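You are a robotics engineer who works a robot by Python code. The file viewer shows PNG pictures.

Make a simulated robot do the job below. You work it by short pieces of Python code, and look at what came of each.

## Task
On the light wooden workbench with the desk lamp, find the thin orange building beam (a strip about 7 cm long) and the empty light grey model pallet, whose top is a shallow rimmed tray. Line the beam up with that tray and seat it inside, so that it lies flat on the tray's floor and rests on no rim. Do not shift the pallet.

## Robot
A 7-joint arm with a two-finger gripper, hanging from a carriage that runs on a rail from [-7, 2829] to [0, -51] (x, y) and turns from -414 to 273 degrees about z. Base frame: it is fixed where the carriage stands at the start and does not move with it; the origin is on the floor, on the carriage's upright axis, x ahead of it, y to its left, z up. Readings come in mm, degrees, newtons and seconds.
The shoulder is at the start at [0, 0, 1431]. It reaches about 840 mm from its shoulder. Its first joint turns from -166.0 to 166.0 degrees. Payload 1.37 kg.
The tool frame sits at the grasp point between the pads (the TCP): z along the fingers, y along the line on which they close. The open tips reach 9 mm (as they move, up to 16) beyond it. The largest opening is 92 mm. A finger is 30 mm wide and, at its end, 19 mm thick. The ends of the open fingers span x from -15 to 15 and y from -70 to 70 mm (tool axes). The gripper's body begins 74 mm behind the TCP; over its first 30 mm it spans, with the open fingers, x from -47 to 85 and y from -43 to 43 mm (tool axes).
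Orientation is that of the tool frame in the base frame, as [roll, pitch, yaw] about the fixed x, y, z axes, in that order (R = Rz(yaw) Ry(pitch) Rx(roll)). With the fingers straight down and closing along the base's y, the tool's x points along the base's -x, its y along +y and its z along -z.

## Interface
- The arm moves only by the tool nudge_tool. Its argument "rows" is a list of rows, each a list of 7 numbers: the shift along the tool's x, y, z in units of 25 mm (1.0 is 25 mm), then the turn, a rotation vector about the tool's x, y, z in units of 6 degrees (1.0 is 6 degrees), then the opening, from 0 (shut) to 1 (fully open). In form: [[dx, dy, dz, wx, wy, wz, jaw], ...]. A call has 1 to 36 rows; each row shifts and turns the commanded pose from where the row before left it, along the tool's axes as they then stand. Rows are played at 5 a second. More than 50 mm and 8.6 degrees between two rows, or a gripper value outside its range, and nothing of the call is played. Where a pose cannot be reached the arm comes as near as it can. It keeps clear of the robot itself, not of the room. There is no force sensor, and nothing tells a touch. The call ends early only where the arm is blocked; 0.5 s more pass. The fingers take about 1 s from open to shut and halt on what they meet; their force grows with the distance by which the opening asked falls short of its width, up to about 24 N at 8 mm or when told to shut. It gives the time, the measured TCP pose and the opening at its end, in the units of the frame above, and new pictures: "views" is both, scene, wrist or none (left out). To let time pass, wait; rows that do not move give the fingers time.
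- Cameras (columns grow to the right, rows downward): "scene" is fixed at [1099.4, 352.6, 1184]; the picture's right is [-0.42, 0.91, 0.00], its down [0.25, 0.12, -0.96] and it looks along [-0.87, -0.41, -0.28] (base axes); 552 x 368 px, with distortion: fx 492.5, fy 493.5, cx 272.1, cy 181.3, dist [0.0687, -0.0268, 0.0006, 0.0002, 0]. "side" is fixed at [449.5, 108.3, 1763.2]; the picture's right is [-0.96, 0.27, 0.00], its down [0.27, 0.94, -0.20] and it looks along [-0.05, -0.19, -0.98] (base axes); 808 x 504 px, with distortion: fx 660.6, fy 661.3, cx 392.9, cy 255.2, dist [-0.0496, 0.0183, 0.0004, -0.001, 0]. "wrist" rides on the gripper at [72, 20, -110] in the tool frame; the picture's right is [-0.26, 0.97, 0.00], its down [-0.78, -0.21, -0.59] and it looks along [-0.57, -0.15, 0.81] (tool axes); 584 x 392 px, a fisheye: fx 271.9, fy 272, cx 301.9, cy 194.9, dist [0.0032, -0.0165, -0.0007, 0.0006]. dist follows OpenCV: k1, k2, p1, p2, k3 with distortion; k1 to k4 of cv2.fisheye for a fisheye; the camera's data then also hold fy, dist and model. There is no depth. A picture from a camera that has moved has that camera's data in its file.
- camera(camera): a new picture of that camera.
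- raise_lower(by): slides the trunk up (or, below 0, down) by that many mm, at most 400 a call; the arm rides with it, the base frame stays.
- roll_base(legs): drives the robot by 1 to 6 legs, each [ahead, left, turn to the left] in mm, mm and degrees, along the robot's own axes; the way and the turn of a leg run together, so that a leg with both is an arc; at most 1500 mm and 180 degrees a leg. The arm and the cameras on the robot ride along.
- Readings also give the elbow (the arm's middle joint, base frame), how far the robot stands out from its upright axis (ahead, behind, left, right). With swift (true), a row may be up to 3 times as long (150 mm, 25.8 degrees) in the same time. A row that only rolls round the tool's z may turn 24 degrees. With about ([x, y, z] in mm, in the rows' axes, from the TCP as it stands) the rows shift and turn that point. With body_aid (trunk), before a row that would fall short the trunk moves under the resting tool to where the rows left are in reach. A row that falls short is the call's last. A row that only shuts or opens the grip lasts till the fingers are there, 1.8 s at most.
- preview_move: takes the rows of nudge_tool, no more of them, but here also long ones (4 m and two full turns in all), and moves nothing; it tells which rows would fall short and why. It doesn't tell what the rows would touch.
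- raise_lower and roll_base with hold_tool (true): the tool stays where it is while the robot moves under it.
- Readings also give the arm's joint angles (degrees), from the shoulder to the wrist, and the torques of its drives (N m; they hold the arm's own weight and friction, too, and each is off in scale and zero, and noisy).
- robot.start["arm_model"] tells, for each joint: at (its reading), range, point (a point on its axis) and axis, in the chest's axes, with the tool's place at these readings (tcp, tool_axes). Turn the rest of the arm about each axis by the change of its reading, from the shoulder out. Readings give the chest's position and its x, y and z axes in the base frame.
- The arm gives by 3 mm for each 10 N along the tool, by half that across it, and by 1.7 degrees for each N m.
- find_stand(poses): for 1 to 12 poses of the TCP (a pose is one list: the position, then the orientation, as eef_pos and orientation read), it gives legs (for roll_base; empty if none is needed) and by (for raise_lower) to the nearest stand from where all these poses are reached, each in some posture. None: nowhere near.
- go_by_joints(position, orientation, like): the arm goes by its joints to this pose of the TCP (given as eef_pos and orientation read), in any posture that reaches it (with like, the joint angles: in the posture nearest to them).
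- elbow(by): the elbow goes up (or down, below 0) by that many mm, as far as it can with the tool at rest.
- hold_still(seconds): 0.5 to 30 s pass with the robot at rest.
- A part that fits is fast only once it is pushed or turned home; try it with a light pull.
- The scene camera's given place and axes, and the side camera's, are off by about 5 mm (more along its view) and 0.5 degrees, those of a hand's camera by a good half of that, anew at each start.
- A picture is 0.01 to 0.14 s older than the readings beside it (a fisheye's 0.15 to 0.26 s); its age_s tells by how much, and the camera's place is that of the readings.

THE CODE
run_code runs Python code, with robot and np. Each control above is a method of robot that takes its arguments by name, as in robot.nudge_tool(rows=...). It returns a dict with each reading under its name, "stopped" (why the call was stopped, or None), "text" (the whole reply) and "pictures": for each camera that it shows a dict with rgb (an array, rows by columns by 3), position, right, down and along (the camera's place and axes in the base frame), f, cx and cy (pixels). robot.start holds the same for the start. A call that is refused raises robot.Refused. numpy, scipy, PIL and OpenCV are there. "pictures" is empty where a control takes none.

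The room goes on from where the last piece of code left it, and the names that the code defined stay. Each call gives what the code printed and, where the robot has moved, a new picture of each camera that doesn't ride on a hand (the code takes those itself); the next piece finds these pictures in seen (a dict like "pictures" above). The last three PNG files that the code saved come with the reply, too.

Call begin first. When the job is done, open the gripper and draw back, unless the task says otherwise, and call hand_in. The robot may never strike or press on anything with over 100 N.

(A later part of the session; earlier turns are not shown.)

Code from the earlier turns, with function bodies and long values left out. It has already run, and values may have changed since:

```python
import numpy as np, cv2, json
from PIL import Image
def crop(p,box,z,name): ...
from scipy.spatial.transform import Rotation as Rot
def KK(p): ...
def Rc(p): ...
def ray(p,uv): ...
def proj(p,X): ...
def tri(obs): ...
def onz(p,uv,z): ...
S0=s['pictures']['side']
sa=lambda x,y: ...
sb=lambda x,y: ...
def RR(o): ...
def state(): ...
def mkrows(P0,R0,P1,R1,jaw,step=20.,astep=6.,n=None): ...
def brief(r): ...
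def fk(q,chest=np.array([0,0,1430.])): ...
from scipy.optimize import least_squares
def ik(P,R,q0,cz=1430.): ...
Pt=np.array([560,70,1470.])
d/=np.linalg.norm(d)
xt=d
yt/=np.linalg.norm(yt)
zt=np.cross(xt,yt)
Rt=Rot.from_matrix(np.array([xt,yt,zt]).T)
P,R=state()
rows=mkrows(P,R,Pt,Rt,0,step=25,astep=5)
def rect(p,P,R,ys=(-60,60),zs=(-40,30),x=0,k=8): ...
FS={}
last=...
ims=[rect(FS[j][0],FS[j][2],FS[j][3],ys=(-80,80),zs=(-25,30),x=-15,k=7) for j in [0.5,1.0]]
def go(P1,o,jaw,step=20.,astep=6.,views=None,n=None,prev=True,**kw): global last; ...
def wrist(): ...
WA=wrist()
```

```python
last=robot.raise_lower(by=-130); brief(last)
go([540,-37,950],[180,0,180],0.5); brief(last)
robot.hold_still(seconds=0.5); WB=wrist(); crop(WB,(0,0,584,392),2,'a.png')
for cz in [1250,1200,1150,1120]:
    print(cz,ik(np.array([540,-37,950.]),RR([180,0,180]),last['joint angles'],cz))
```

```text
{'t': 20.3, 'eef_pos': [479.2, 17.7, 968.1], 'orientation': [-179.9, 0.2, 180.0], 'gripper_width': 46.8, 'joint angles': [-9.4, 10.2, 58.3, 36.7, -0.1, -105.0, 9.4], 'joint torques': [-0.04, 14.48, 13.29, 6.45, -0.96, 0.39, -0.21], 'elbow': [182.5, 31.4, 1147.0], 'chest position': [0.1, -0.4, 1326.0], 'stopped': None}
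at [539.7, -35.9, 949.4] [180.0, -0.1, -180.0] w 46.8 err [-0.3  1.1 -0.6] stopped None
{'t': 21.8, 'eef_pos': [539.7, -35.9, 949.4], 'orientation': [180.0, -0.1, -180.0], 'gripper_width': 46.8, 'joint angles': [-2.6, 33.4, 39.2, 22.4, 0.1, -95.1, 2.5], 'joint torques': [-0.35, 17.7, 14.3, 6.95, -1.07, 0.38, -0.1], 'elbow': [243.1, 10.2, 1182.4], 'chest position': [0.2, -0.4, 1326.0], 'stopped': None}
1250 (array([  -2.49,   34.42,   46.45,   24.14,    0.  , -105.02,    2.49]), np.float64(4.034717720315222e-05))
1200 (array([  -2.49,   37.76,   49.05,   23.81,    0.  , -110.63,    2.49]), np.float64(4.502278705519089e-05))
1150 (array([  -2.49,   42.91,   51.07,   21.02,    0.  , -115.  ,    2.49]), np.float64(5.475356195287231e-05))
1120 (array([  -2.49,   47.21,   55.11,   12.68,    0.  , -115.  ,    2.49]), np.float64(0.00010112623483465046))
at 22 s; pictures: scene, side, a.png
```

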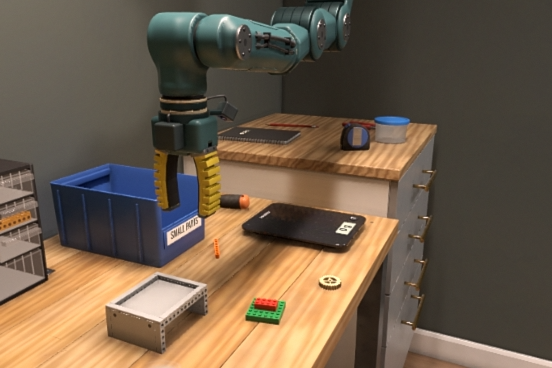

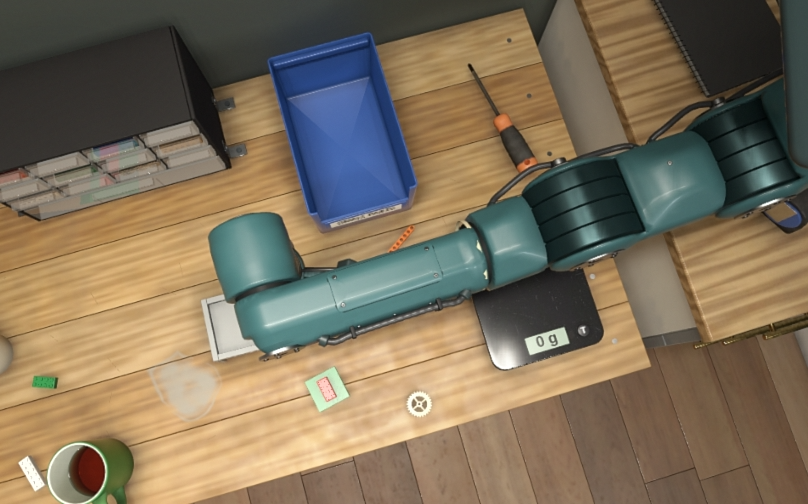

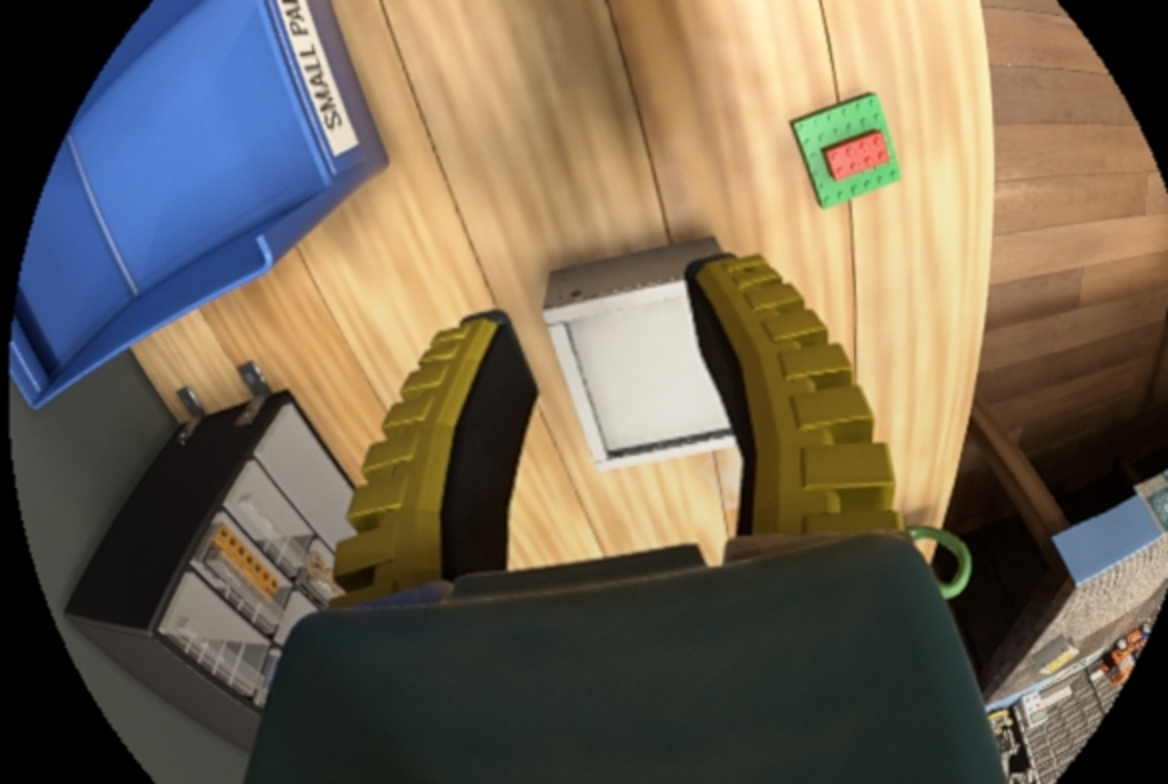

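```python
go([540,-37,950],[180,0,180],1.0,n=4); robot.hold_still(seconds=0.5); WB=wrist()
go([555,-37,915],[180,0,180],1.0)
last=robot.raise_lower(by=-190,hold_tool=True); brief(last)
robot.hold_still(seconds=0.5); WC=wrist(); crop(WC,(0,0,584,392),2,'a.png')
P,R=state()
for x in [580,590,600,605,610]:
    for z in [900,858]:
        print(x,z,robot.preview_move(rows=mkrows(P,R,[x,-37,z],RR([180,0,180]),1.,step=10))['text'])
```

```text
at [540.2, -37.9, 950.3] [-179.9, 0.0, -180.0] w 91.6 err [ 0.2 -0.9  0.3] stopped None
at [556.4, -37.6, 913.4] [-179.9, -0.1, -180.0] w 91.6 err [ 1.4 -0.6 -1.6] stopped None
{'t': 28.4, 'eef_pos': [555.4, -38.8, 916.1], 'orientation': [-179.9, 0.0, -180.0], 'gripper_width': 91.6, 'joint angles': [-2.3, 40.8, 30.2, 22.7, 0.0, -93.6, 2.3], 'joint torques': [-0.25, 18.98, 13.91, 6.65, -0.99, 0.35, -0.22], 'elbow': [259.2, 9.7, 1157.3], 'chest position': [-0.6, -0.9, 1290.4], 'stopped': None}
580 900 every row is in reach
580 858 would fall short: row 7 (row 7: the arm is stretched; short by 8.0 mm and 0.0 degrees; the last pose is in reach with the trunk moved by -50.0 mm; with body_aid the robot looks for a place from which the rows are in reach)
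590 900 every row is in reach
590 858 would fall short: row 6, 7 (row 6: the arm is stretched; short by 10.0 mm and 0.0 degrees; the last pose is in reach with the trunk moved by -50.0 mm; with body_aid the robot looks for a place from which the rows are in reach)
600 900 would fall short: row 4, 5 (row 4: the arm is stretched; short by 4.0 mm and 0.0 degrees; the last pose is in reach with the trunk moved by -50.0 mm; with body_aid the robot looks for a place from which the rows are in reach)
600 858 would fall short: row 6, 7, 8 (row 6: the arm is stretched; short by 11.0 mm and 0.0 degrees; the last pose is in reach with the trunk moved by -100.0 mm; with body_aid the robot looks for a place from which the rows are in reach)
605 900 would fall short: row 5, 6 (row 5: the arm is stretched; short by 9.0 mm and 0.0 degrees; the last pose is in reach with the trunk moved by -100.0 mm; with body_aid the robot looks for a place from which the rows are in reach)
605 858 would fall short: row 5, 6, 7, 8 (row 5: the arm is stretched; short by 6.0 mm and 0.0 degrees; the last pose is in reach with the trunk moved by -150.0 mm; with body_aid the robot looks for a place from which the rows are in reach)
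610 900 would fall short: row 4, 5, 6 (row 4: the arm is stretched; short by 4.0 mm and 0.0 degrees; the last pose is in reach with the trunk moved by -150.0 mm; with body_aid the robot looks for a place from which the rows are in reach)
610 858 would fall short: row 5, 6, 7, 8 (row 5: the arm is stretched; short by 9.0 mm and 0.0 degrees; the last pose is in reach with the trunk moved by -200.0 mm; with body_aid the robot looks for a place from which the rows are in reach)
at 29 s; pictures: scene, side, a.png
```

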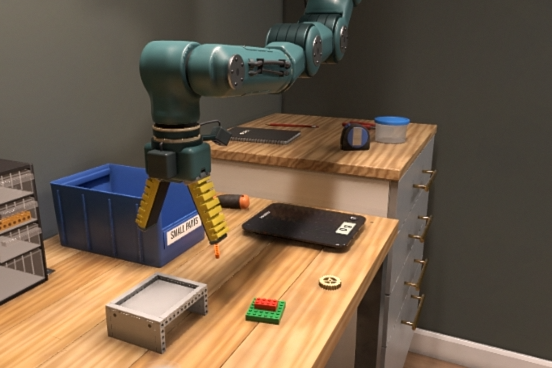

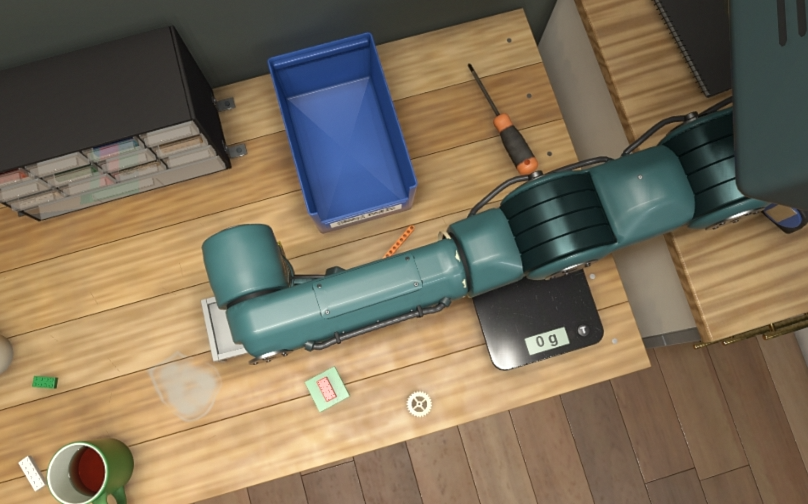

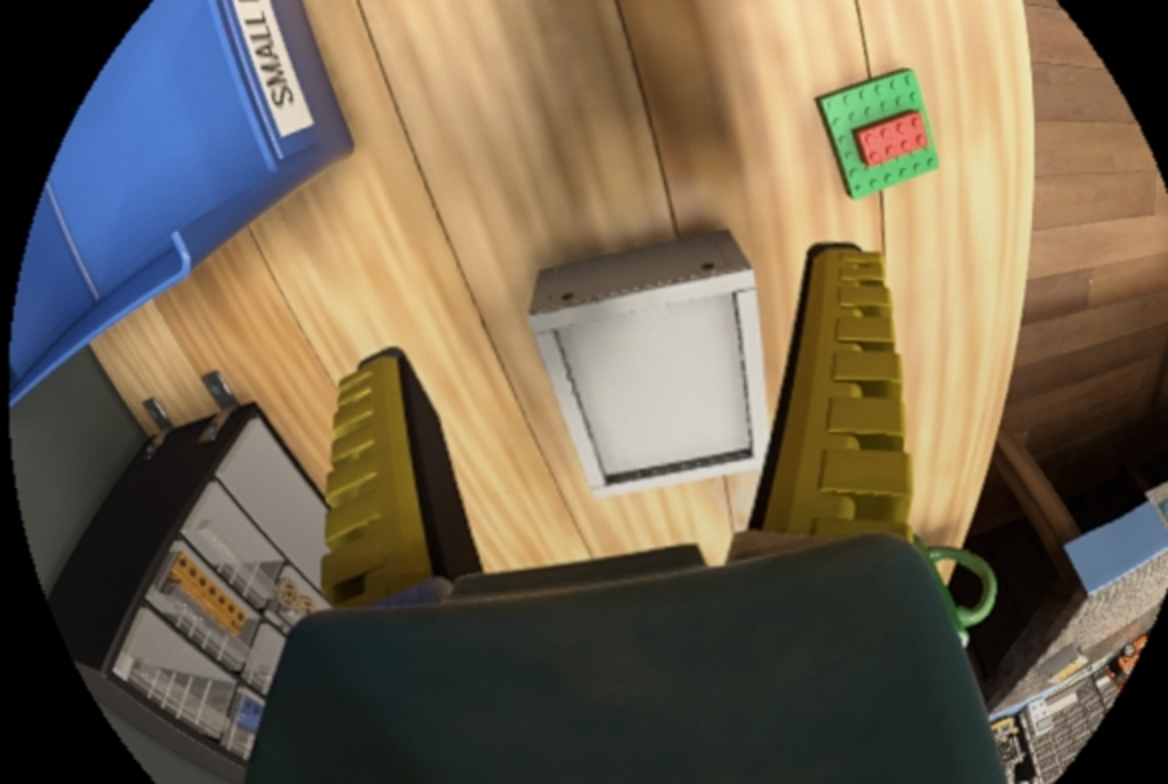

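```python
print(last['text'])
def top(p,xs,ys,z,k=6,grid=10):
    X,Y=np.meshgrid(np.arange(xs[0],xs[1],1/k),np.arange(ys[1],ys[0],-1/k))
    uv=proj(p,np.c_[X.ravel(),Y.ravel(),np.full(X.size,z)]).astype(np.float32).reshape(*X.shape,2)
    im=cv2.remap(p['rgb'],uv[...,0],uv[...,1],cv2.INTER_CUBIC)
    for x in range(int(np.ceil(xs[0]/grid))*grid,int(xs[1]),grid):
        xx=int((x-xs[0])*k); cv2.line(im,(xx,0),(xx,10),(255,0,0),1)
        if x%(2*grid)==0: cv2.putText(im,str(x),(xx-12,22),0,.4,(255,0,0),1)
    for y in range(int(np.ceil(ys[0]/grid))*grid,int(ys[1]),grid):
        yy=int((ys[1]-y)*k); cv2.line(im,(0,yy),(10,yy),(255,0,0),1)
        if y%(2*grid)==0: cv2.putText(im,str(y),(12,yy+4),0,.4,(255,0,0),1)
    return im
ims=[top(p,(555,695),(-100,25),851,k=4) for p in (S0,WA,WB,WC)]
Image.fromarray(np.vstack([np.hstack(ims[:2]),np.hstack(ims[2:])])).save('a.png')
```

```text
t: 28.4
eef_pos: [555.4, -38.8, 916.1]
orientation: [-179.9, 0.0, -180.0]
gripper_width: 91.6
joint angles: [-2.3, 40.8, 30.2, 22.7, 0.0, -93.6, 2.3]
joint torques: [-0.25, 18.98, 13.91, 6.65, -0.99, 0.35, -0.22]
elbow: [259.2, 9.7, 1157.3]
out of reach, approached as far as the arm can: row 1
trunk travel left (down, up): [-409.0, 251.0]
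robot x, y, heading: [1.6, -1.1, -0.1]
stands out: [603.0, 94.0, 103.0, 128.0]
chest position: [-0.6, -0.9, 1290.4]
chest axes: [[1.0, 0.0, 0.0], [0.0, 1.0, 0.0], [0.0, 0.0, 1.0]]
at 29 s; pictures: a.png
```

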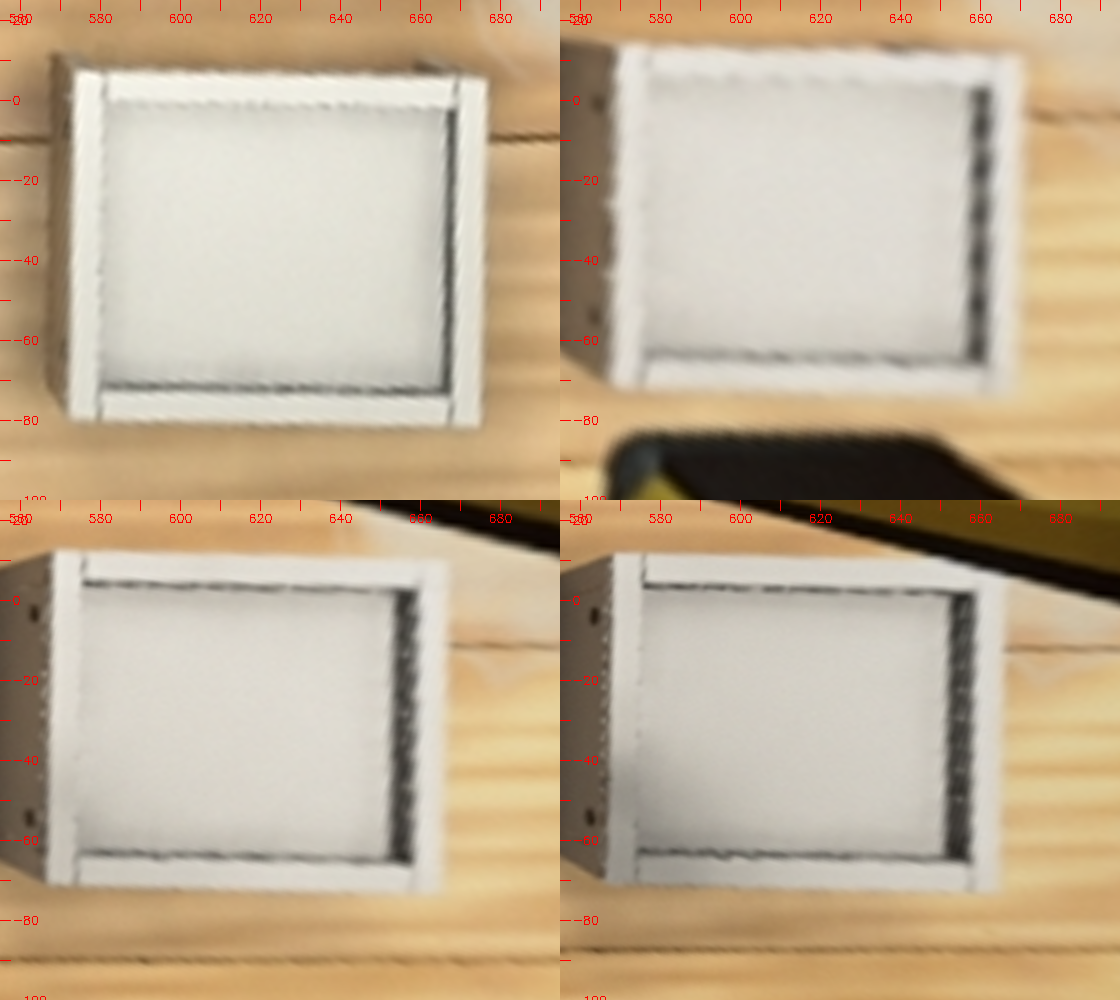

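```python
V=[WA,WB,WC]
def shot(): 
    robot.hold_still(seconds=0.5); p=wrist(); V.append(p); return p
go([500,0,960],[180,0,180],1.0); shot()
go([380,0,960],[180,0,180],1.0); shot()
go([440,-10,960],[180,0,130],1.0,astep=8); shot()
go([470,0,960],[180,0,85],1.0,astep=8); shot()
go([480,-20,960],[180,0,34],1.0,astep=8); shot(); brief(last)
Image.fromarray(np.vstack([np.hstack([V[3]['rgb'],V[4]['rgb']]),np.hstack([V[5]['rgb'],V[6]['rgb']]),np.hstack([V[7]['rgb'],V[0]['rgb']])])).save('a.png')
```

```text
at [501.2, 0.3, 959.3] [-180.0, 0.1, -180.0] w 91.6 err [ 1.2  0.3 -0.7] stopped None
at [378.3, -0.6, 959.7] [179.9, 0.1, -180.0] w 91.6 err [-1.7 -0.6 -0.3] stopped None
at [441.2, -9.1, 959.2] [-179.5, -0.1, 129.8] w 91.6 err [ 1.2  0.9 -0.8] stopped None
at [469.5, -0.3, 961.4] [179.8, -0.1, 85.2] w 91.6 err [-0.5 -0.3  1.4] stopped None
at [480.5, -19.0, 959.2] [-179.7, 0.0, 34.2] w 91.6 err [ 0.5  1.  -0.8] stopped None
{'t': 39.5, 'eef_pos': [480.5, -19.0, 959.2], 'orientation': [-179.7, 0.0, 34.2], 'gripper_width': 91.6, 'joint angles': [-4.8, 11.8, 54.2, 41.8, 0.2, -108.0, 150.7], 'joint torques': [-0.53, 14.47, 14.24, 7.08, -1.04, 0.38, -0.24], 'elbow': [187.7, 15.3, 1128.0], 'chest position': [-0.6, -1.6, 1310.5], 'stopped': None}
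at 40 s; pictures: scene, side, a.png
```

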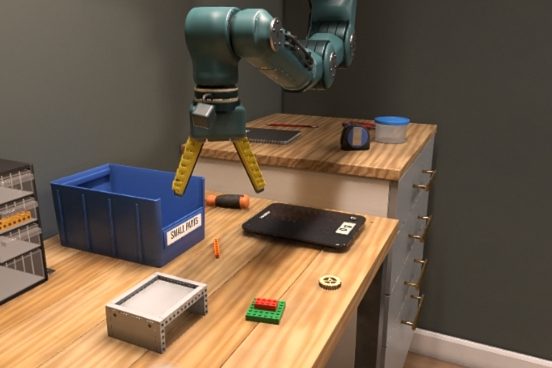

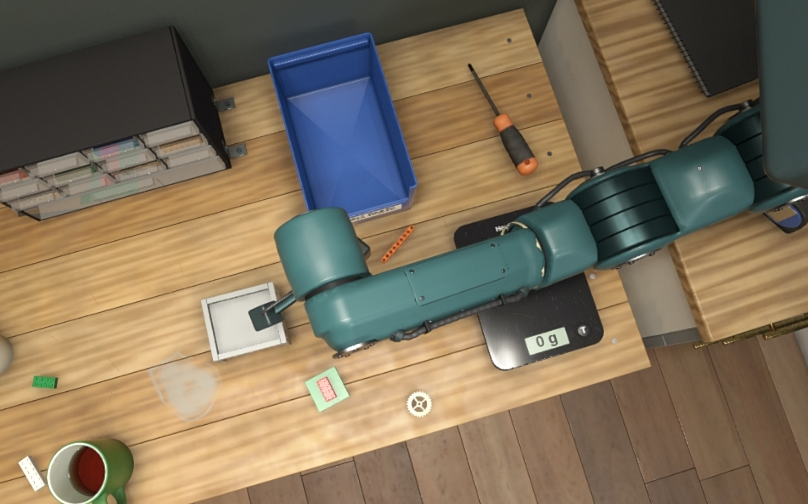

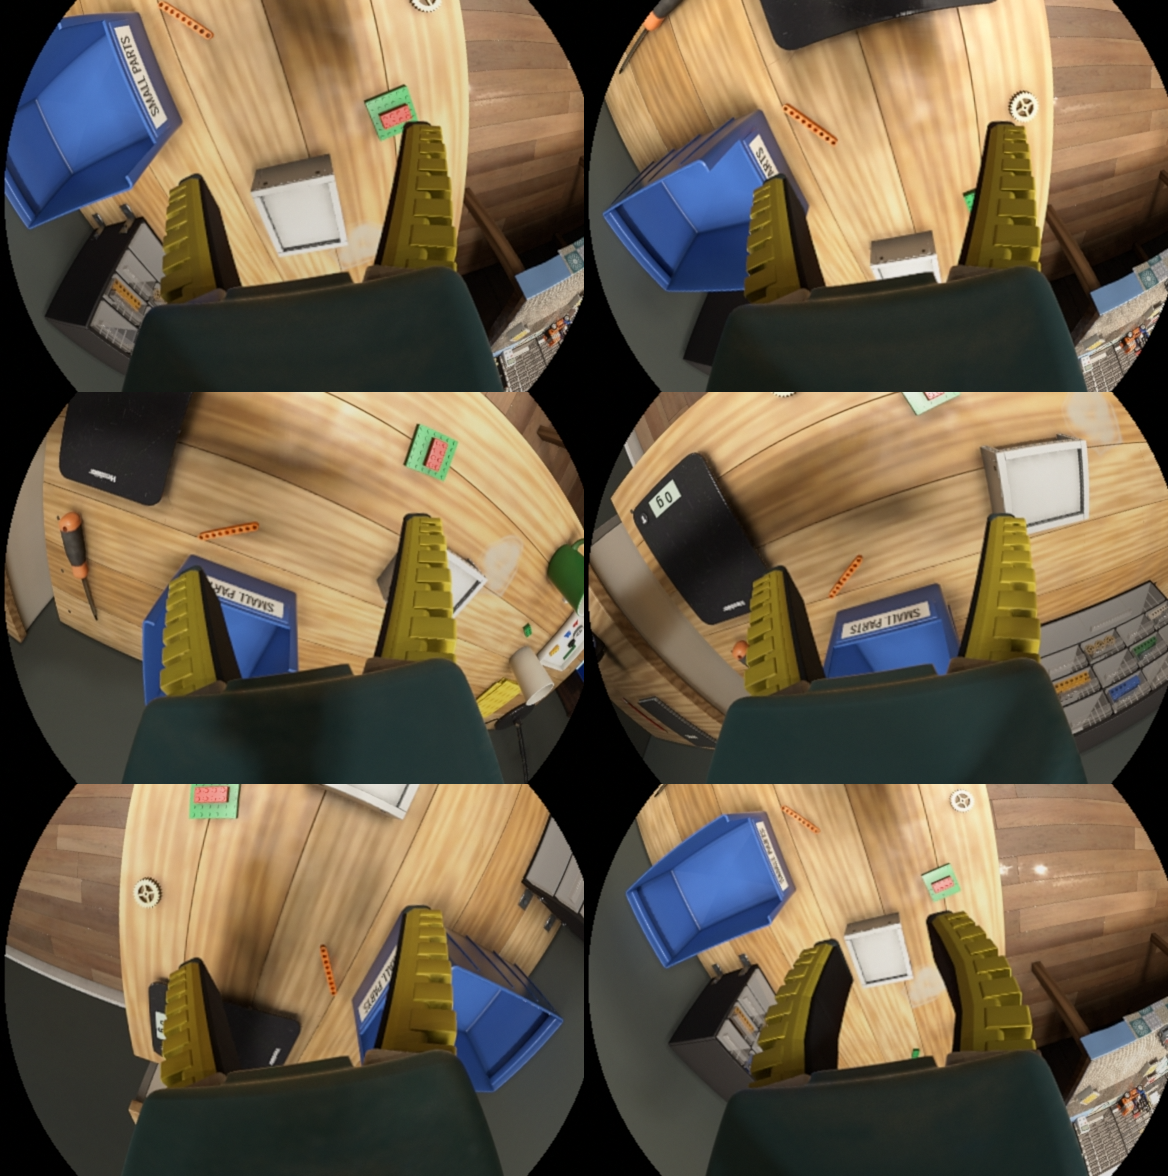

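```python
go([445,-45,900],[180,0,34],0.5); shot()
go([440,-50,850],[180,0,34],0.5,step=12); shot()
ims=[top(p,(340,440),(-125,-50),805,k=4) for p in (S0,V[3],V[4],V[5],V[6],V[7],V[8],V[9],V[0])]
Image.fromarray(np.vstack([np.hstack(ims[:3]),np.hstack(ims[3:6]),np.hstack(ims[6:])])).save('a.png')
crop(V[9],(0,0,584,392),2,'b.png')
```

```text
at [445.2, -44.6, 900.8] [-179.8, -0.3, 34.0] w 46.7 err [0.2 0.4 0.8] stopped None
at [441.2, -51.4, 851.2] [179.7, 0.1, 34.0] w 46.7 err [ 1.2 -1.4  1.2] stopped None
at 44 s; pictures: scene, side, a.png, b.png
```

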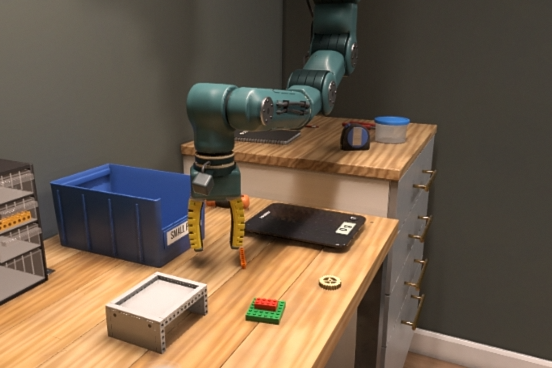

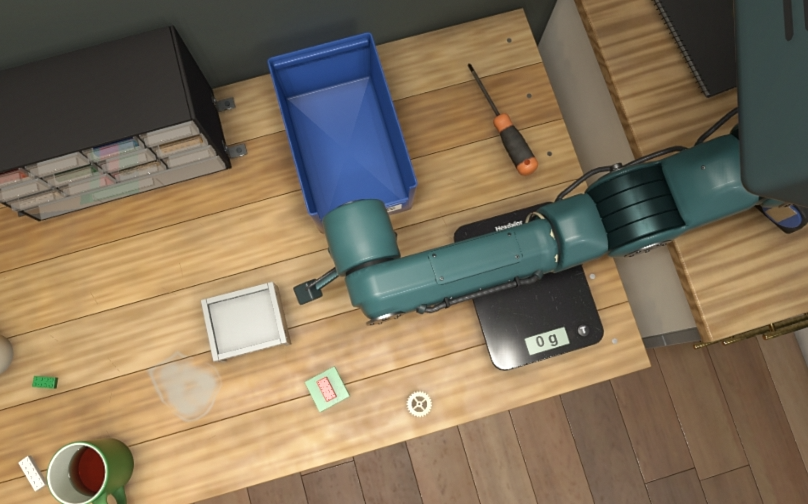

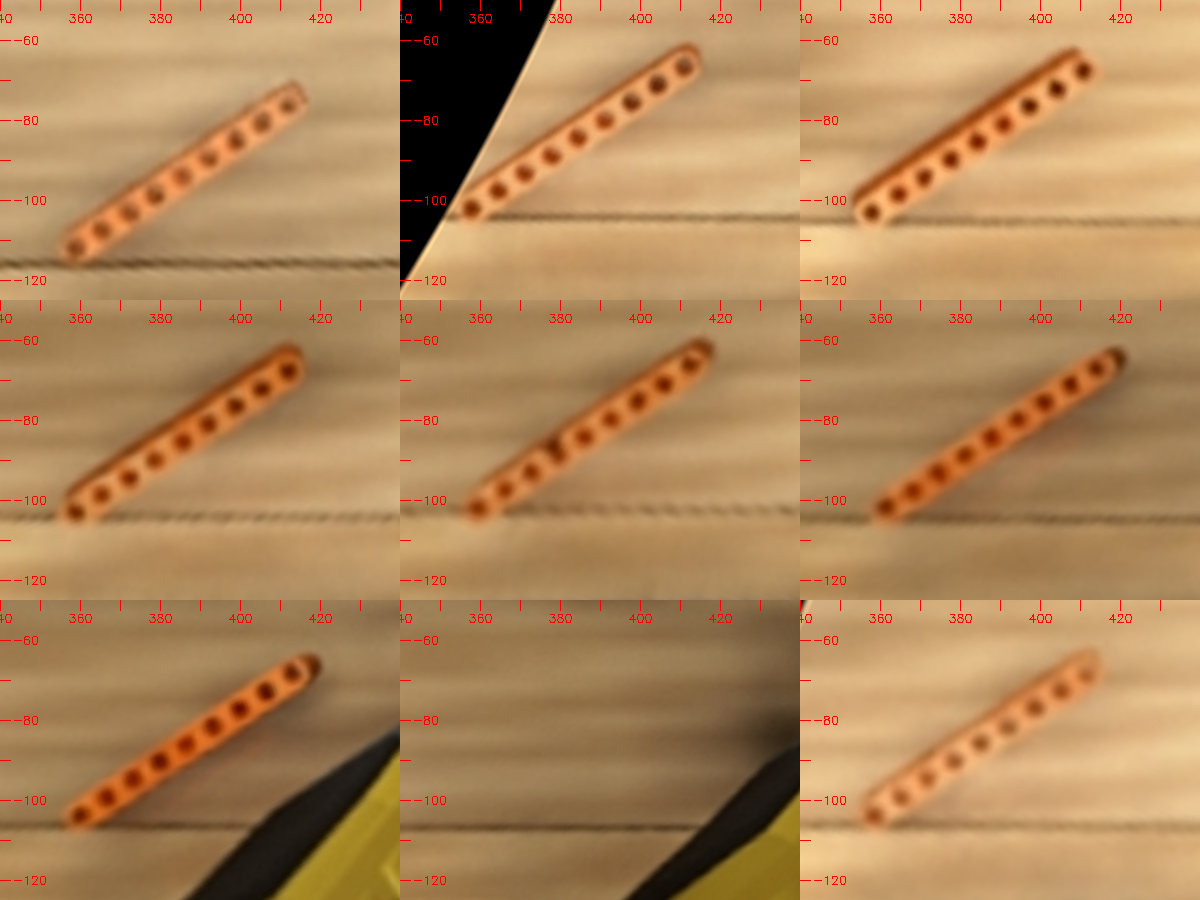

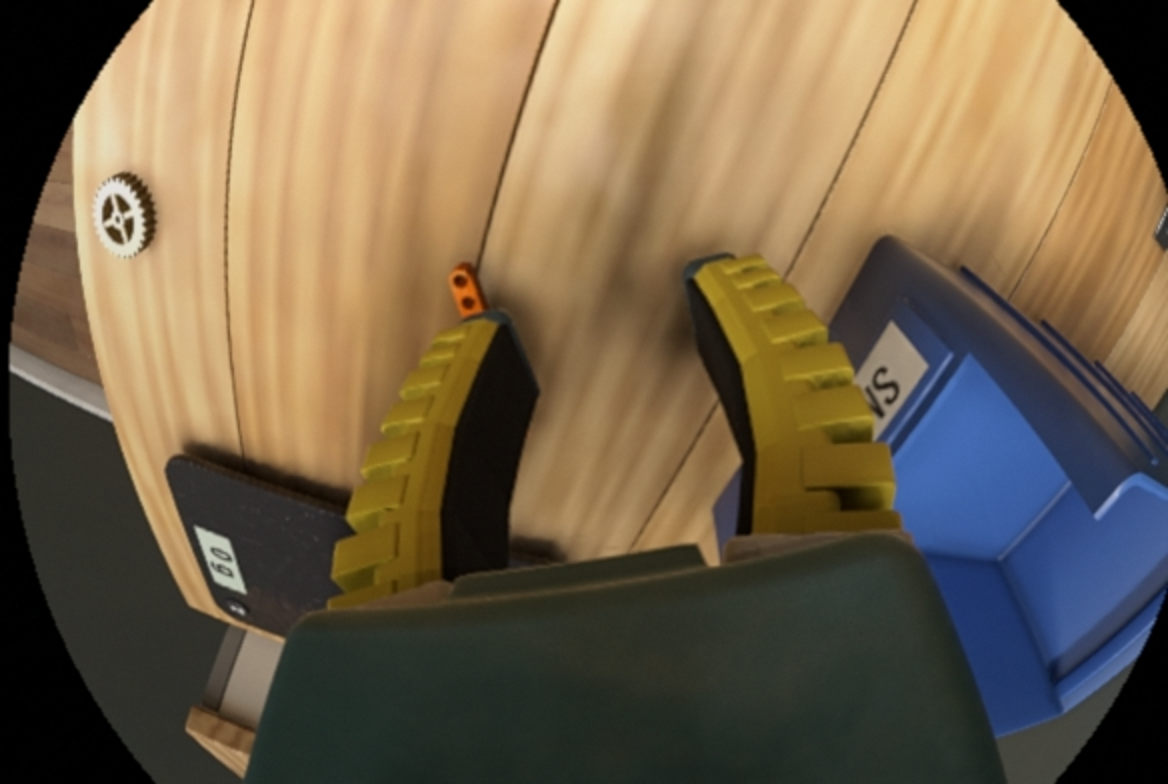

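```python
Cb=seen['scene']
go([440,-50,900],[180,0,34],0.5,step=12)
go([455,15,900],[180,0,34],1.0,step=15); shot()
robot.hold_still(seconds=3); shot()
C1=robot.camera(camera='scene')['pictures']['scene']
crop(V[-1],(0,0,584,392),2,'b.png')
ims=[top(p,(330,490),(-90,50),805,k=3) for p in (V[8],V[9],V[10],V[11],Cb,C1)]
Image.fromarray(np.vstack([np.hstack(ims[:3]),np.hstack(ims[3:6])])).save('a.png')
```

```text
at [438.4, -48.9, 897.0] [179.7, -0.1, 34.0] w 46.7 err [-1.6  1.1 -3. ] stopped None
at [455.0, 14.7, 901.5] [-179.7, 0.0, 34.0] w 92.0 err [ 0.  -0.3  1.5] stopped None
at 50 s; pictures: scene, side, b.png, a.png
```

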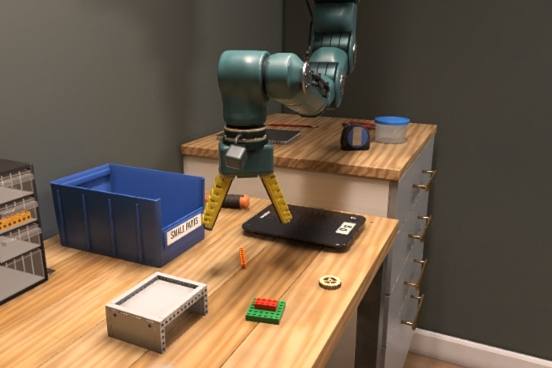

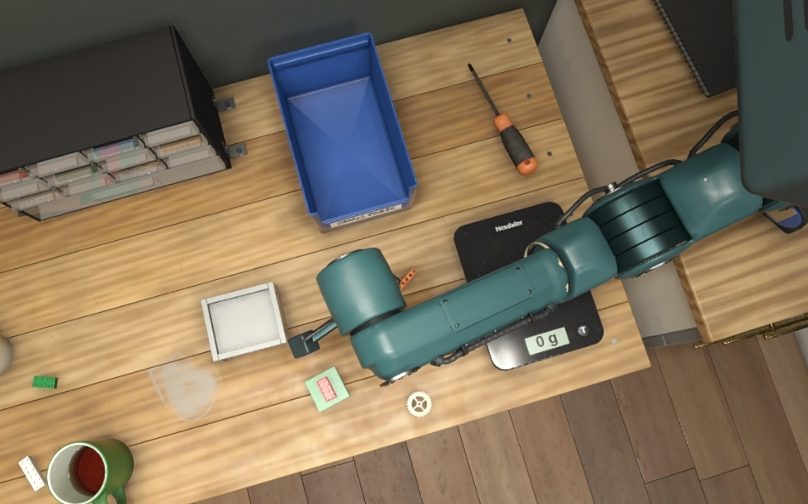

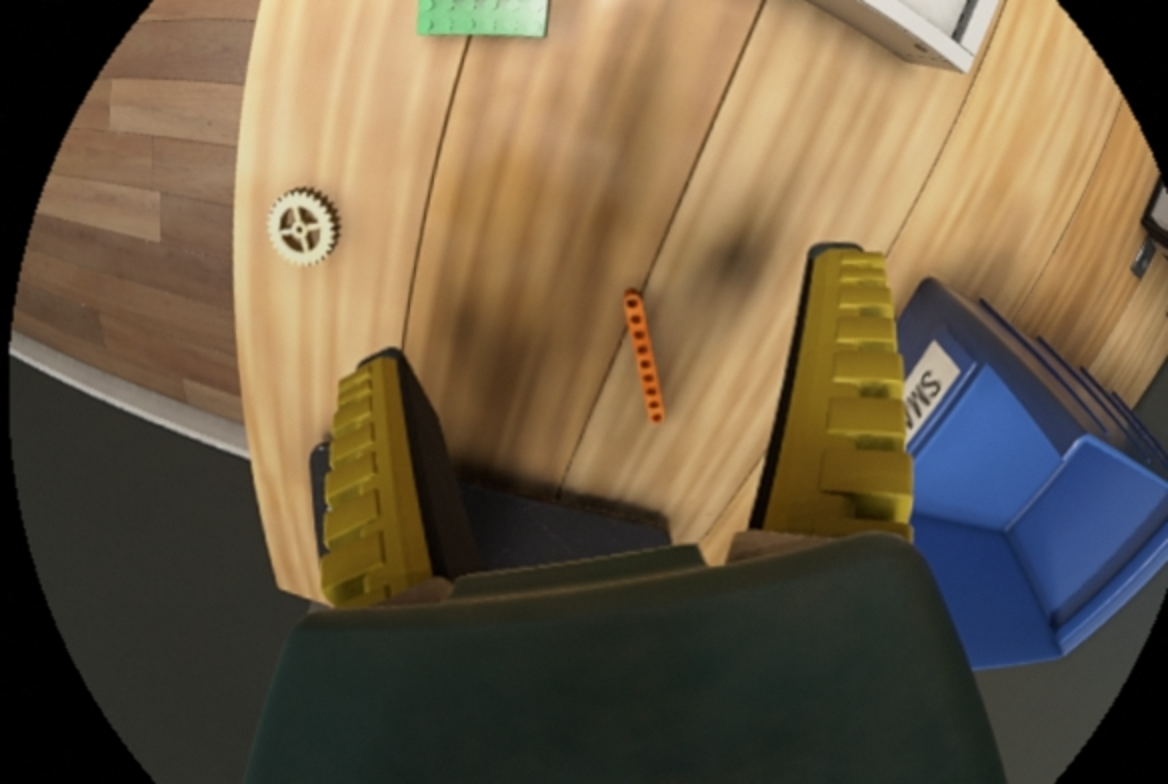

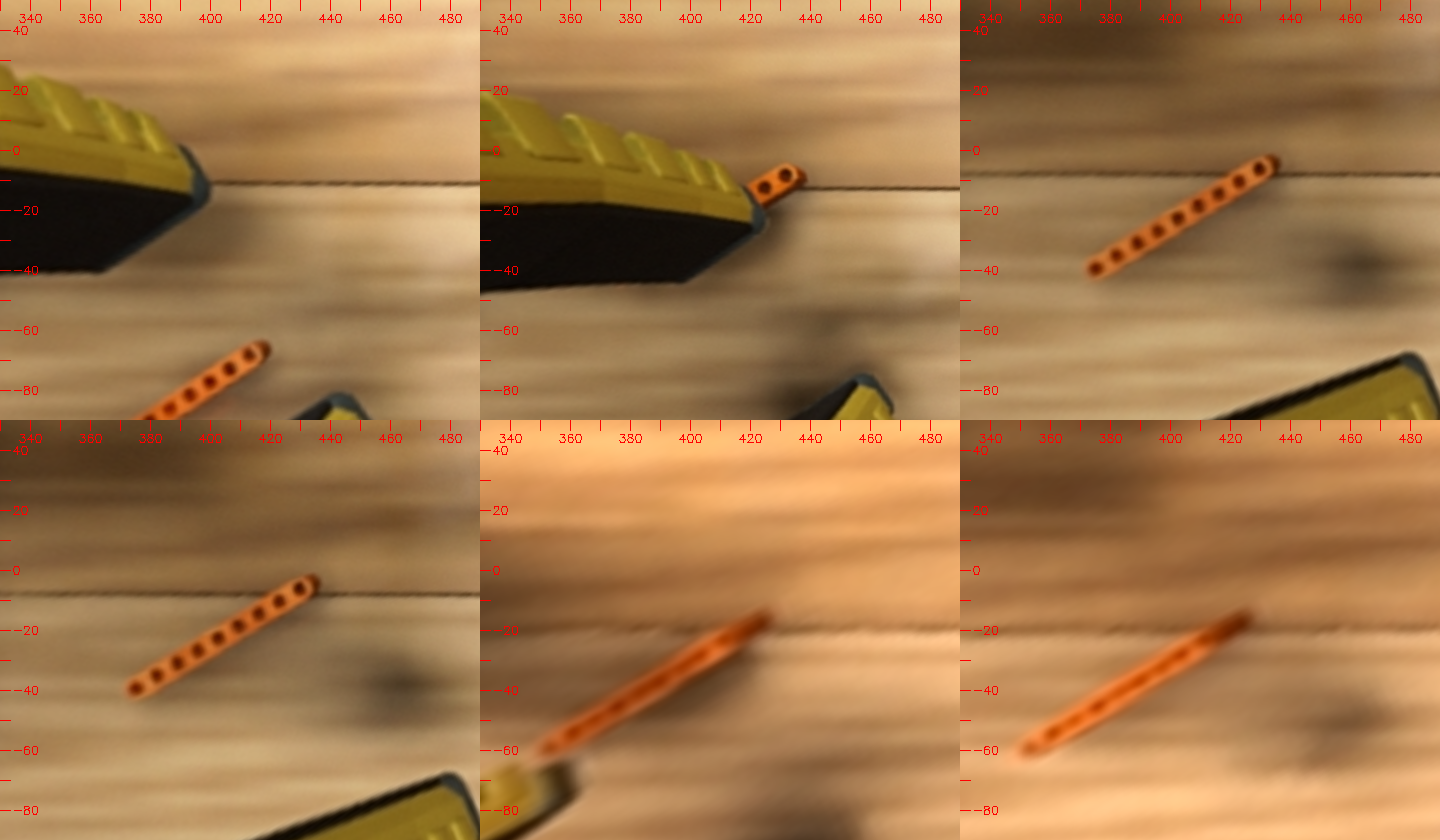

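```python
go([420,30,880],[180,0,80],1.0,astep=8); shot()
go([440,20,860],[180,0,31.5],1.0,astep=8); shot()
def topraw(p,c,z,h,k=5):
    X,Y=np.meshgrid(c[0]+np.arange(-h*k,h*k+1)/k,c[1]-np.arange(-h*k,h*k+1)/k)
    uv=proj(p,np.c_[X.ravel(),Y.ravel(),np.full(X.size,z)]).astype(np.float32).reshape(*X.shape,2)
    return cv2.remap(p['rgb'],uv[...,0],uv[...,1],cv2.INTER_CUBIC)
def sheet(ims,n):
    ims=list(ims)
    while len(ims)%n: ims.append(np.zeros_like(ims[0]))
    return np.vstack([np.hstack(ims[i:i+n]) for i in range(0,len(ims),n)])
def lab(im,t): im=im.copy(); cv2.putText(im,str(t),(3,14),0,.5,(255,0,255),2); return im
Image.fromarray(sheet([lab(topraw(p,(420,146),805,25,4),i) for i,p in enumerate(V)],7)).save('a.png')
Image.fromarray(sheet([lab(topraw(p,(542,95),810,40,3),i) for i,p in enumerate(V)],5)).save('b.png')
Image.fromarray(sheet([lab(topraw(p,(622,-30),841,65,2),i) for i,p in enumerate(V)],5)).save('c.png')
```

```text
at [420.4, 30.0, 880.4] [-180.0, 0.2, 79.7] w 92.0 err [0.4 0.  0.4] stopped None
at [440.4, 20.2, 859.7] [-179.8, 0.1, 31.6] w 92.0 err [ 0.4  0.2 -0.3] stopped None
at 55 s; pictures: scene, side, a.png, b.png, c.png
```

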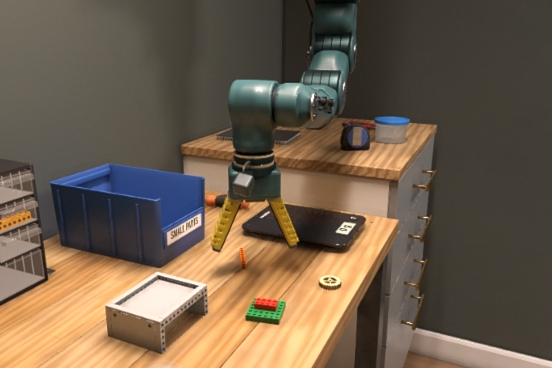

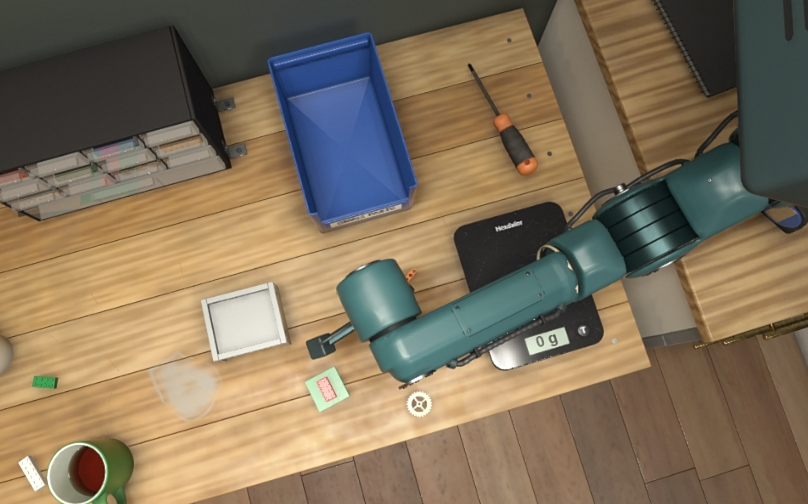

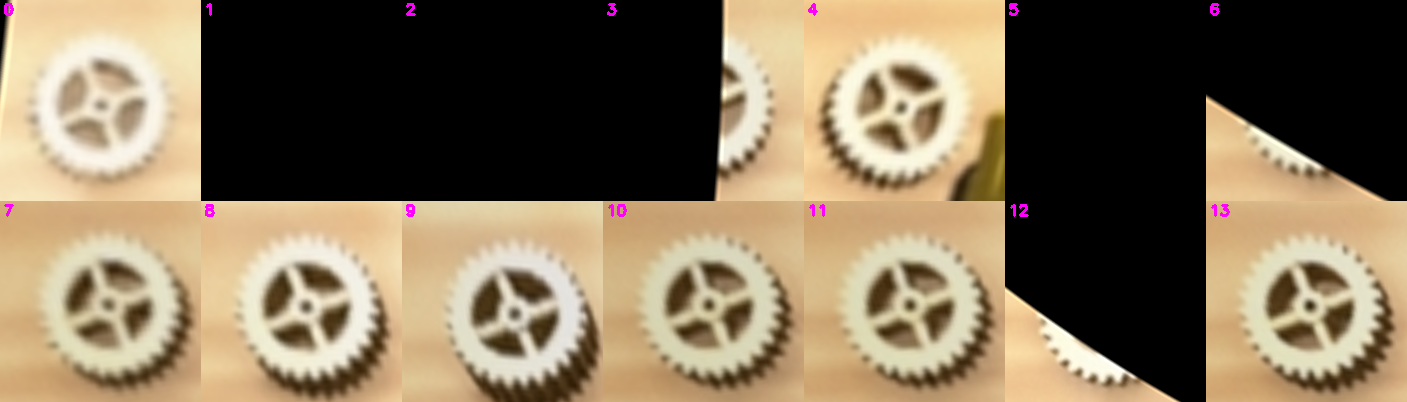

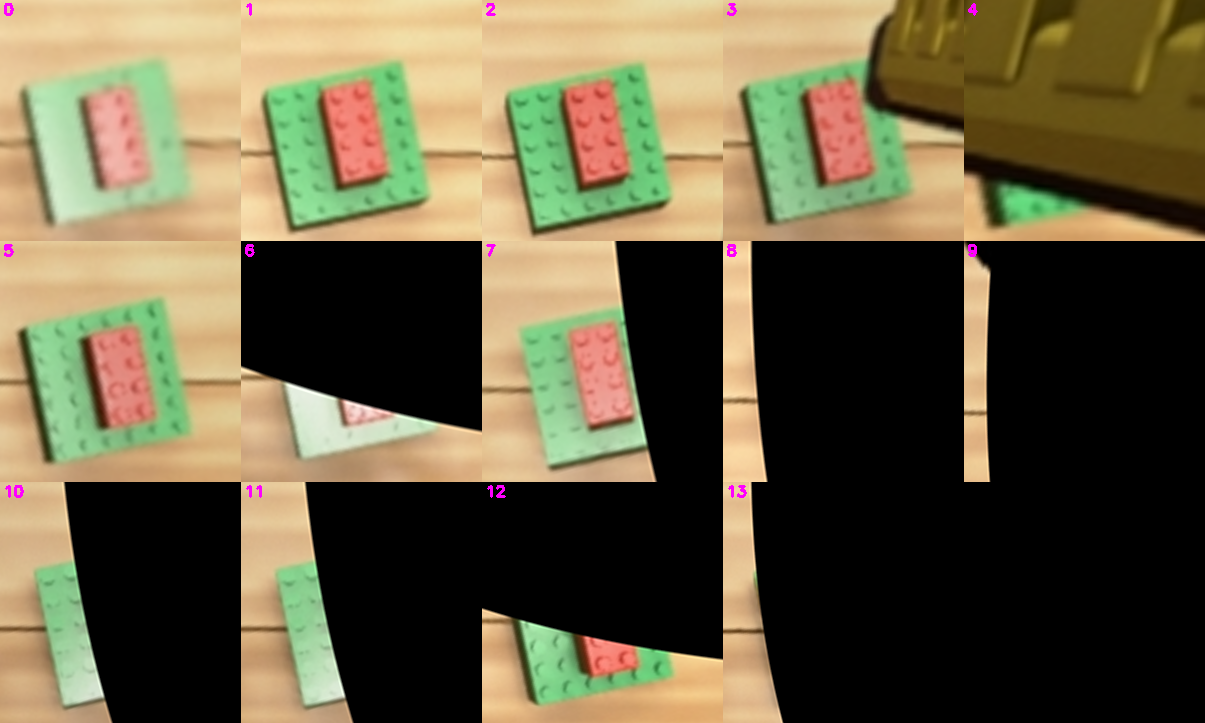

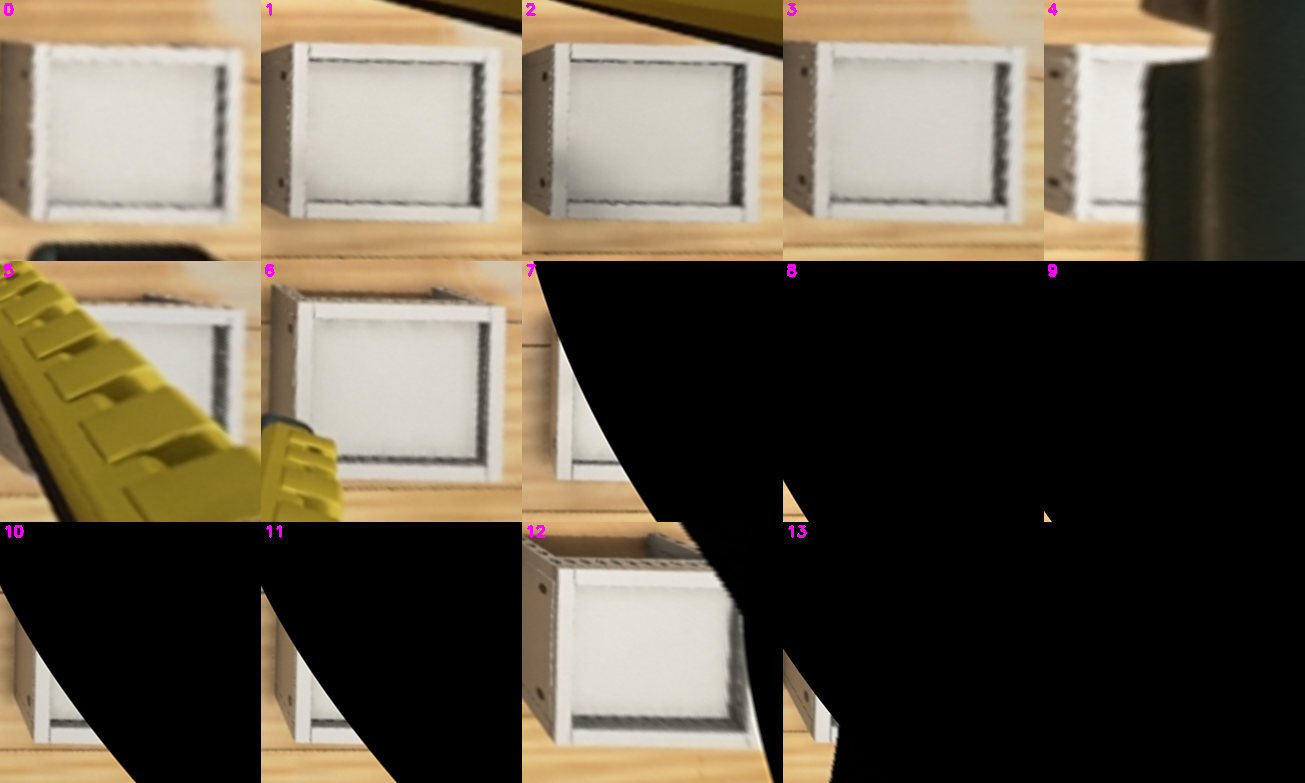

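```python
from scipy import ndimage as ndi
def darkspot(p,c,z,h=3.0,k=8,ch=0):
    im=topraw(p,c,z,6,k)[...,ch].astype(float); g=ndi.gaussian_filter(im,1.0*k)-ndi.gaussian_filter(im,2.2*k)
    n=6*k; m=int(h*k); sub=g[n-m:n+m+1,n-m:n+m+1]; i,j=np.unravel_index(sub.argmin(),sub.shape)
    X=np.array([c[0]+(j-m)/k,c[1]-(i-m)/k,z]); return X,sub.min(),(0<i<2*m and 0<j<2*m)
obs=[] # view, name, uv
for i in [0,4,7,8,9,10,13]:
    X,v,ok=darkspot(V[i],(421,144.5),805,h=2.5); 
    if ok: obs.append((i,'gear',proj(V[i],X)[0]))
u0=np.array([np.cos(np.radians(33.5)),np.sin(np.radians(33.5))]);u1=np.array([np.cos(np.radians(31.5)),np.sin(np.radians(31.5))])
for i in [0,3,4,5,6,7,8]:
    for h in range(-4,5):
        if i==6 and h==-1: continue
        X,v,ok=darkspot(V[i],np.array([386,-85])+8*h*u0,805)
        if ok: obs.append((i,('A',h),proj(V[i],X)[0]))
for i in [9,10,12,13]:
    for h in range(-4,5):
        if i==9 and h<3: continue
        X,v,ok=darkspot(V[i],np.array([403,-23.5])+8*h*u1,805)
        if ok: obs.append((i,('B',h),proj(V[i],X)[0]))
# pallet outer corners from sheet c (2 px/mm, 261 px tiles)
def pc(i,x,y): 
    x-=(i%5)*261;y-=(i//5)*261; return proj(V[i],[622+(x-130)/2,-30-(y-130)/2,841])[0]
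for i,n,x,y in [(1,0,294,42.5),(1,1,501,46),(1,2,498,221),(1,3,291,216.5),(2,0,555,43),(2,1,761,46.5),(2,2,758,221.5),(2,3,552,217),(3,0,817,42),(3,1,1025,45),(3,2,1022,221),(3,3,814,216),(6,0,299,302),(6,1,505,306),(6,2,502,481),(5,1,244,309),(7,3,557,478),(10,3,34,741),(12,3,557,744),(12,0,560,569),(0,1,242,48),(0,3,32,219),(0,0,35,43)]:
    obs.append((i,('P',n),pc(i,x,y)))
# seams
seam=[]
for i,p in enumerate(V):
    if i==11: continue
    for si,y0 in enumerate([-104.5,-8,88]):
        for x in range(340,720,12):
            im=topraw(p,(x,y0),800.5,7,5).astype(float)[:,25:46]
            if im[...,0].min()<25: continue
            pr=im[...,0].mean(1); g=ndi.gaussian_filter1d(pr,2.5)-ndi.gaussian_filter1d(pr,10)
            j=g[12:-12].argmin()+12; col=im.reshape(-1,3).mean(0)
            if g[j]<-9 and 12<j<58 and col[0]>120 and 1.12<col[0]/col[1]<1.5 and 1.15<col[1]/col[2]<1.75 and im[[0,5,-6,-1],:,0].std()<14:
                dj=0.5*(g[j-1]-g[j+1])/(g[j-1]-2*g[j]+g[j+1])
                seam.append((i,si,proj(p,[x,y0-(j+dj-35)/5,800.5])[0]))
print(len(obs),len(seam))
def camray(p,uv): o,d=ray(p,uv); return Rc(p).T@d
def corr(p,c,dv=np.zeros(6)):
    q=dict(p); R0=Rc(p); 
    R1=Rot.from_rotvec(np.radians(dv[3:])).as_matrix()@R0@Rot.from_rotvec(np.radians(c[3:])).as_matrix()
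    q['position']=p['position']+R0@c[:3]+dv[:3]; q['right'],q['down'],q['along']=R1.T; return q
od=[camray(V[i],uv) for i,_,uv in obs]; sd=[camray(V[i],uv) for i,_,uv in seam]
def unpack(x):
    return dict(c=x[:6],gear=x[6:9],A=x[9:12],B=x[12:15],zb=x[15],pal=x[16:22],zt=x[22],sy=x[23:26],sb=x[26],dv=x[27:].reshape(-1,6))
def lm(m,n):
    if n=='gear': return m['gear']
    if n[0] in 'AB':
        a=m[n[0]];t=np.radians(a[2]); return np.array([a[0]+8*n[1]*np.cos(t),a[1]+8*n[1]*np.sin(t),m['zb']])
    cx,cy,z,t,L,W=m['pal'];t=np.radians(t);sx,sy=[(-1,1),(1,1),(1,-1),(-1,-1)][n[1]]
    return np.array([cx+sx*L/2*np.cos(t)-sy*W/2*np.sin(t),cy+sx*L/2*np.sin(t)+sy*W/2*np.cos(t),z])
def res(x):
    m=unpack(x);cs=[corr(p,m['c'],m['dv'][i]) for i,p in enumerate(V[:len(m['dv'])])];Rs=[Rc(q) for q in cs];out=[]
    for (i,n,uv),d in zip(obs,od):
        e=Rs[i].T@(lm(m,n)-cs[i]['position']);e/=np.linalg.norm(e);out+=list((e-d)*272/(0.6 if n[0]=='P' else 0.35))
    for (i,si,uv),d in zip(seam,sd):
        o=cs[i]['position'];dd=Rs[i]@d;t=(m['zt']-o[2])/dd[2];X=o+t*dd;out.append((X[1]-m['sy'][si]-m['sb']*(X[0]-500)/1000)/t*272/0.4)
    out+=list(m['c']/[3,3,3,.3,.3,.3])+list((m['dv']/[.4,.4,.4,.08,.08,.08]).ravel())
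    return np.array(out)
x0=np.r_[np.zeros(6),421,144,805,386,-85,33.5,403,-23.5,31.5,805,624,-30,841,-1,103,87,800,-104.5,-8,88,0,np.zeros(6*len(V))]
o=least_squares(res,x0,loss='soft_l1');M=unpack(o.x);cov=np.linalg.inv(o.jac.T@o.jac);SD=unpack(np.sqrt(np.diag(cov)))
for k in M: 
    if k!='dv':print(k,M[k],SD[k])
print(np.sqrt(np.mean(o.fun**2)));print(M['dv'])
```

```text
121 501
c [-1.55  0.93  0.04 -0.01  0.35 -0.13] [0.34 1.83 2.48 0.05 0.12 0.15]
gear [419.41 144.8  804.57] [0.55 0.49 3.13]
A [385.58 -86.24  34.  ] [0.37 0.36 0.24]
B [401.08 -23.27  31.59] [0.31 0.32 0.25]
zb 804.5026305654052 3.096504706274206
pal [625.9  -30.93 841.82  -0.85 103.56  87.35] [0.56 0.55 3.14 0.22 0.54 0.39]
zt 795.9127659705922 3.1046557536340735
sy [-109.72   -9.94   89.61] [0.31 0.24 0.29]
sb 4.233430095600888 3.151533072921508
0.3690204848668862
[[-0.37  0.09  0.16  0.01  0.08 -0.02]
 [ 0.21 -0.07  0.37 -0.01 -0.05  0.01]
 [ 0.29  0.2   0.58  0.01 -0.06 -0.  ]
 [ 0.08 -0.38 -0.31 -0.05  0.01  0.01]
 [-0.1  -0.05  0.24 -0.01  0.02  0.02]
 [-0.13  0.16 -0.26  0.05  0.06 -0.02]
 [ 0.05 -0.38 -0.08 -0.06 -0.03 -0.13]
 [-0.07 -0.32  0.58 -0.05  0.07  0.02]
 [ 0.17  0.12 -0.38  0.02 -0.    0.04]
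 [-1.66  1.1  -0.18  0.04  0.   -0.  ]
 [-0.16 -0.18 -0.29 -0.02  0.    0.01]
 [ 0.   -0.    0.    0.    0.    0.  ]
 [ 0.11  1.28 -0.25  0.04 -0.   -0.03]
 [ 0.4  -0.22  0.16 -0.08 -0.03  0.06]]
at 55 s; pictures: none, as the robot has not moved
```

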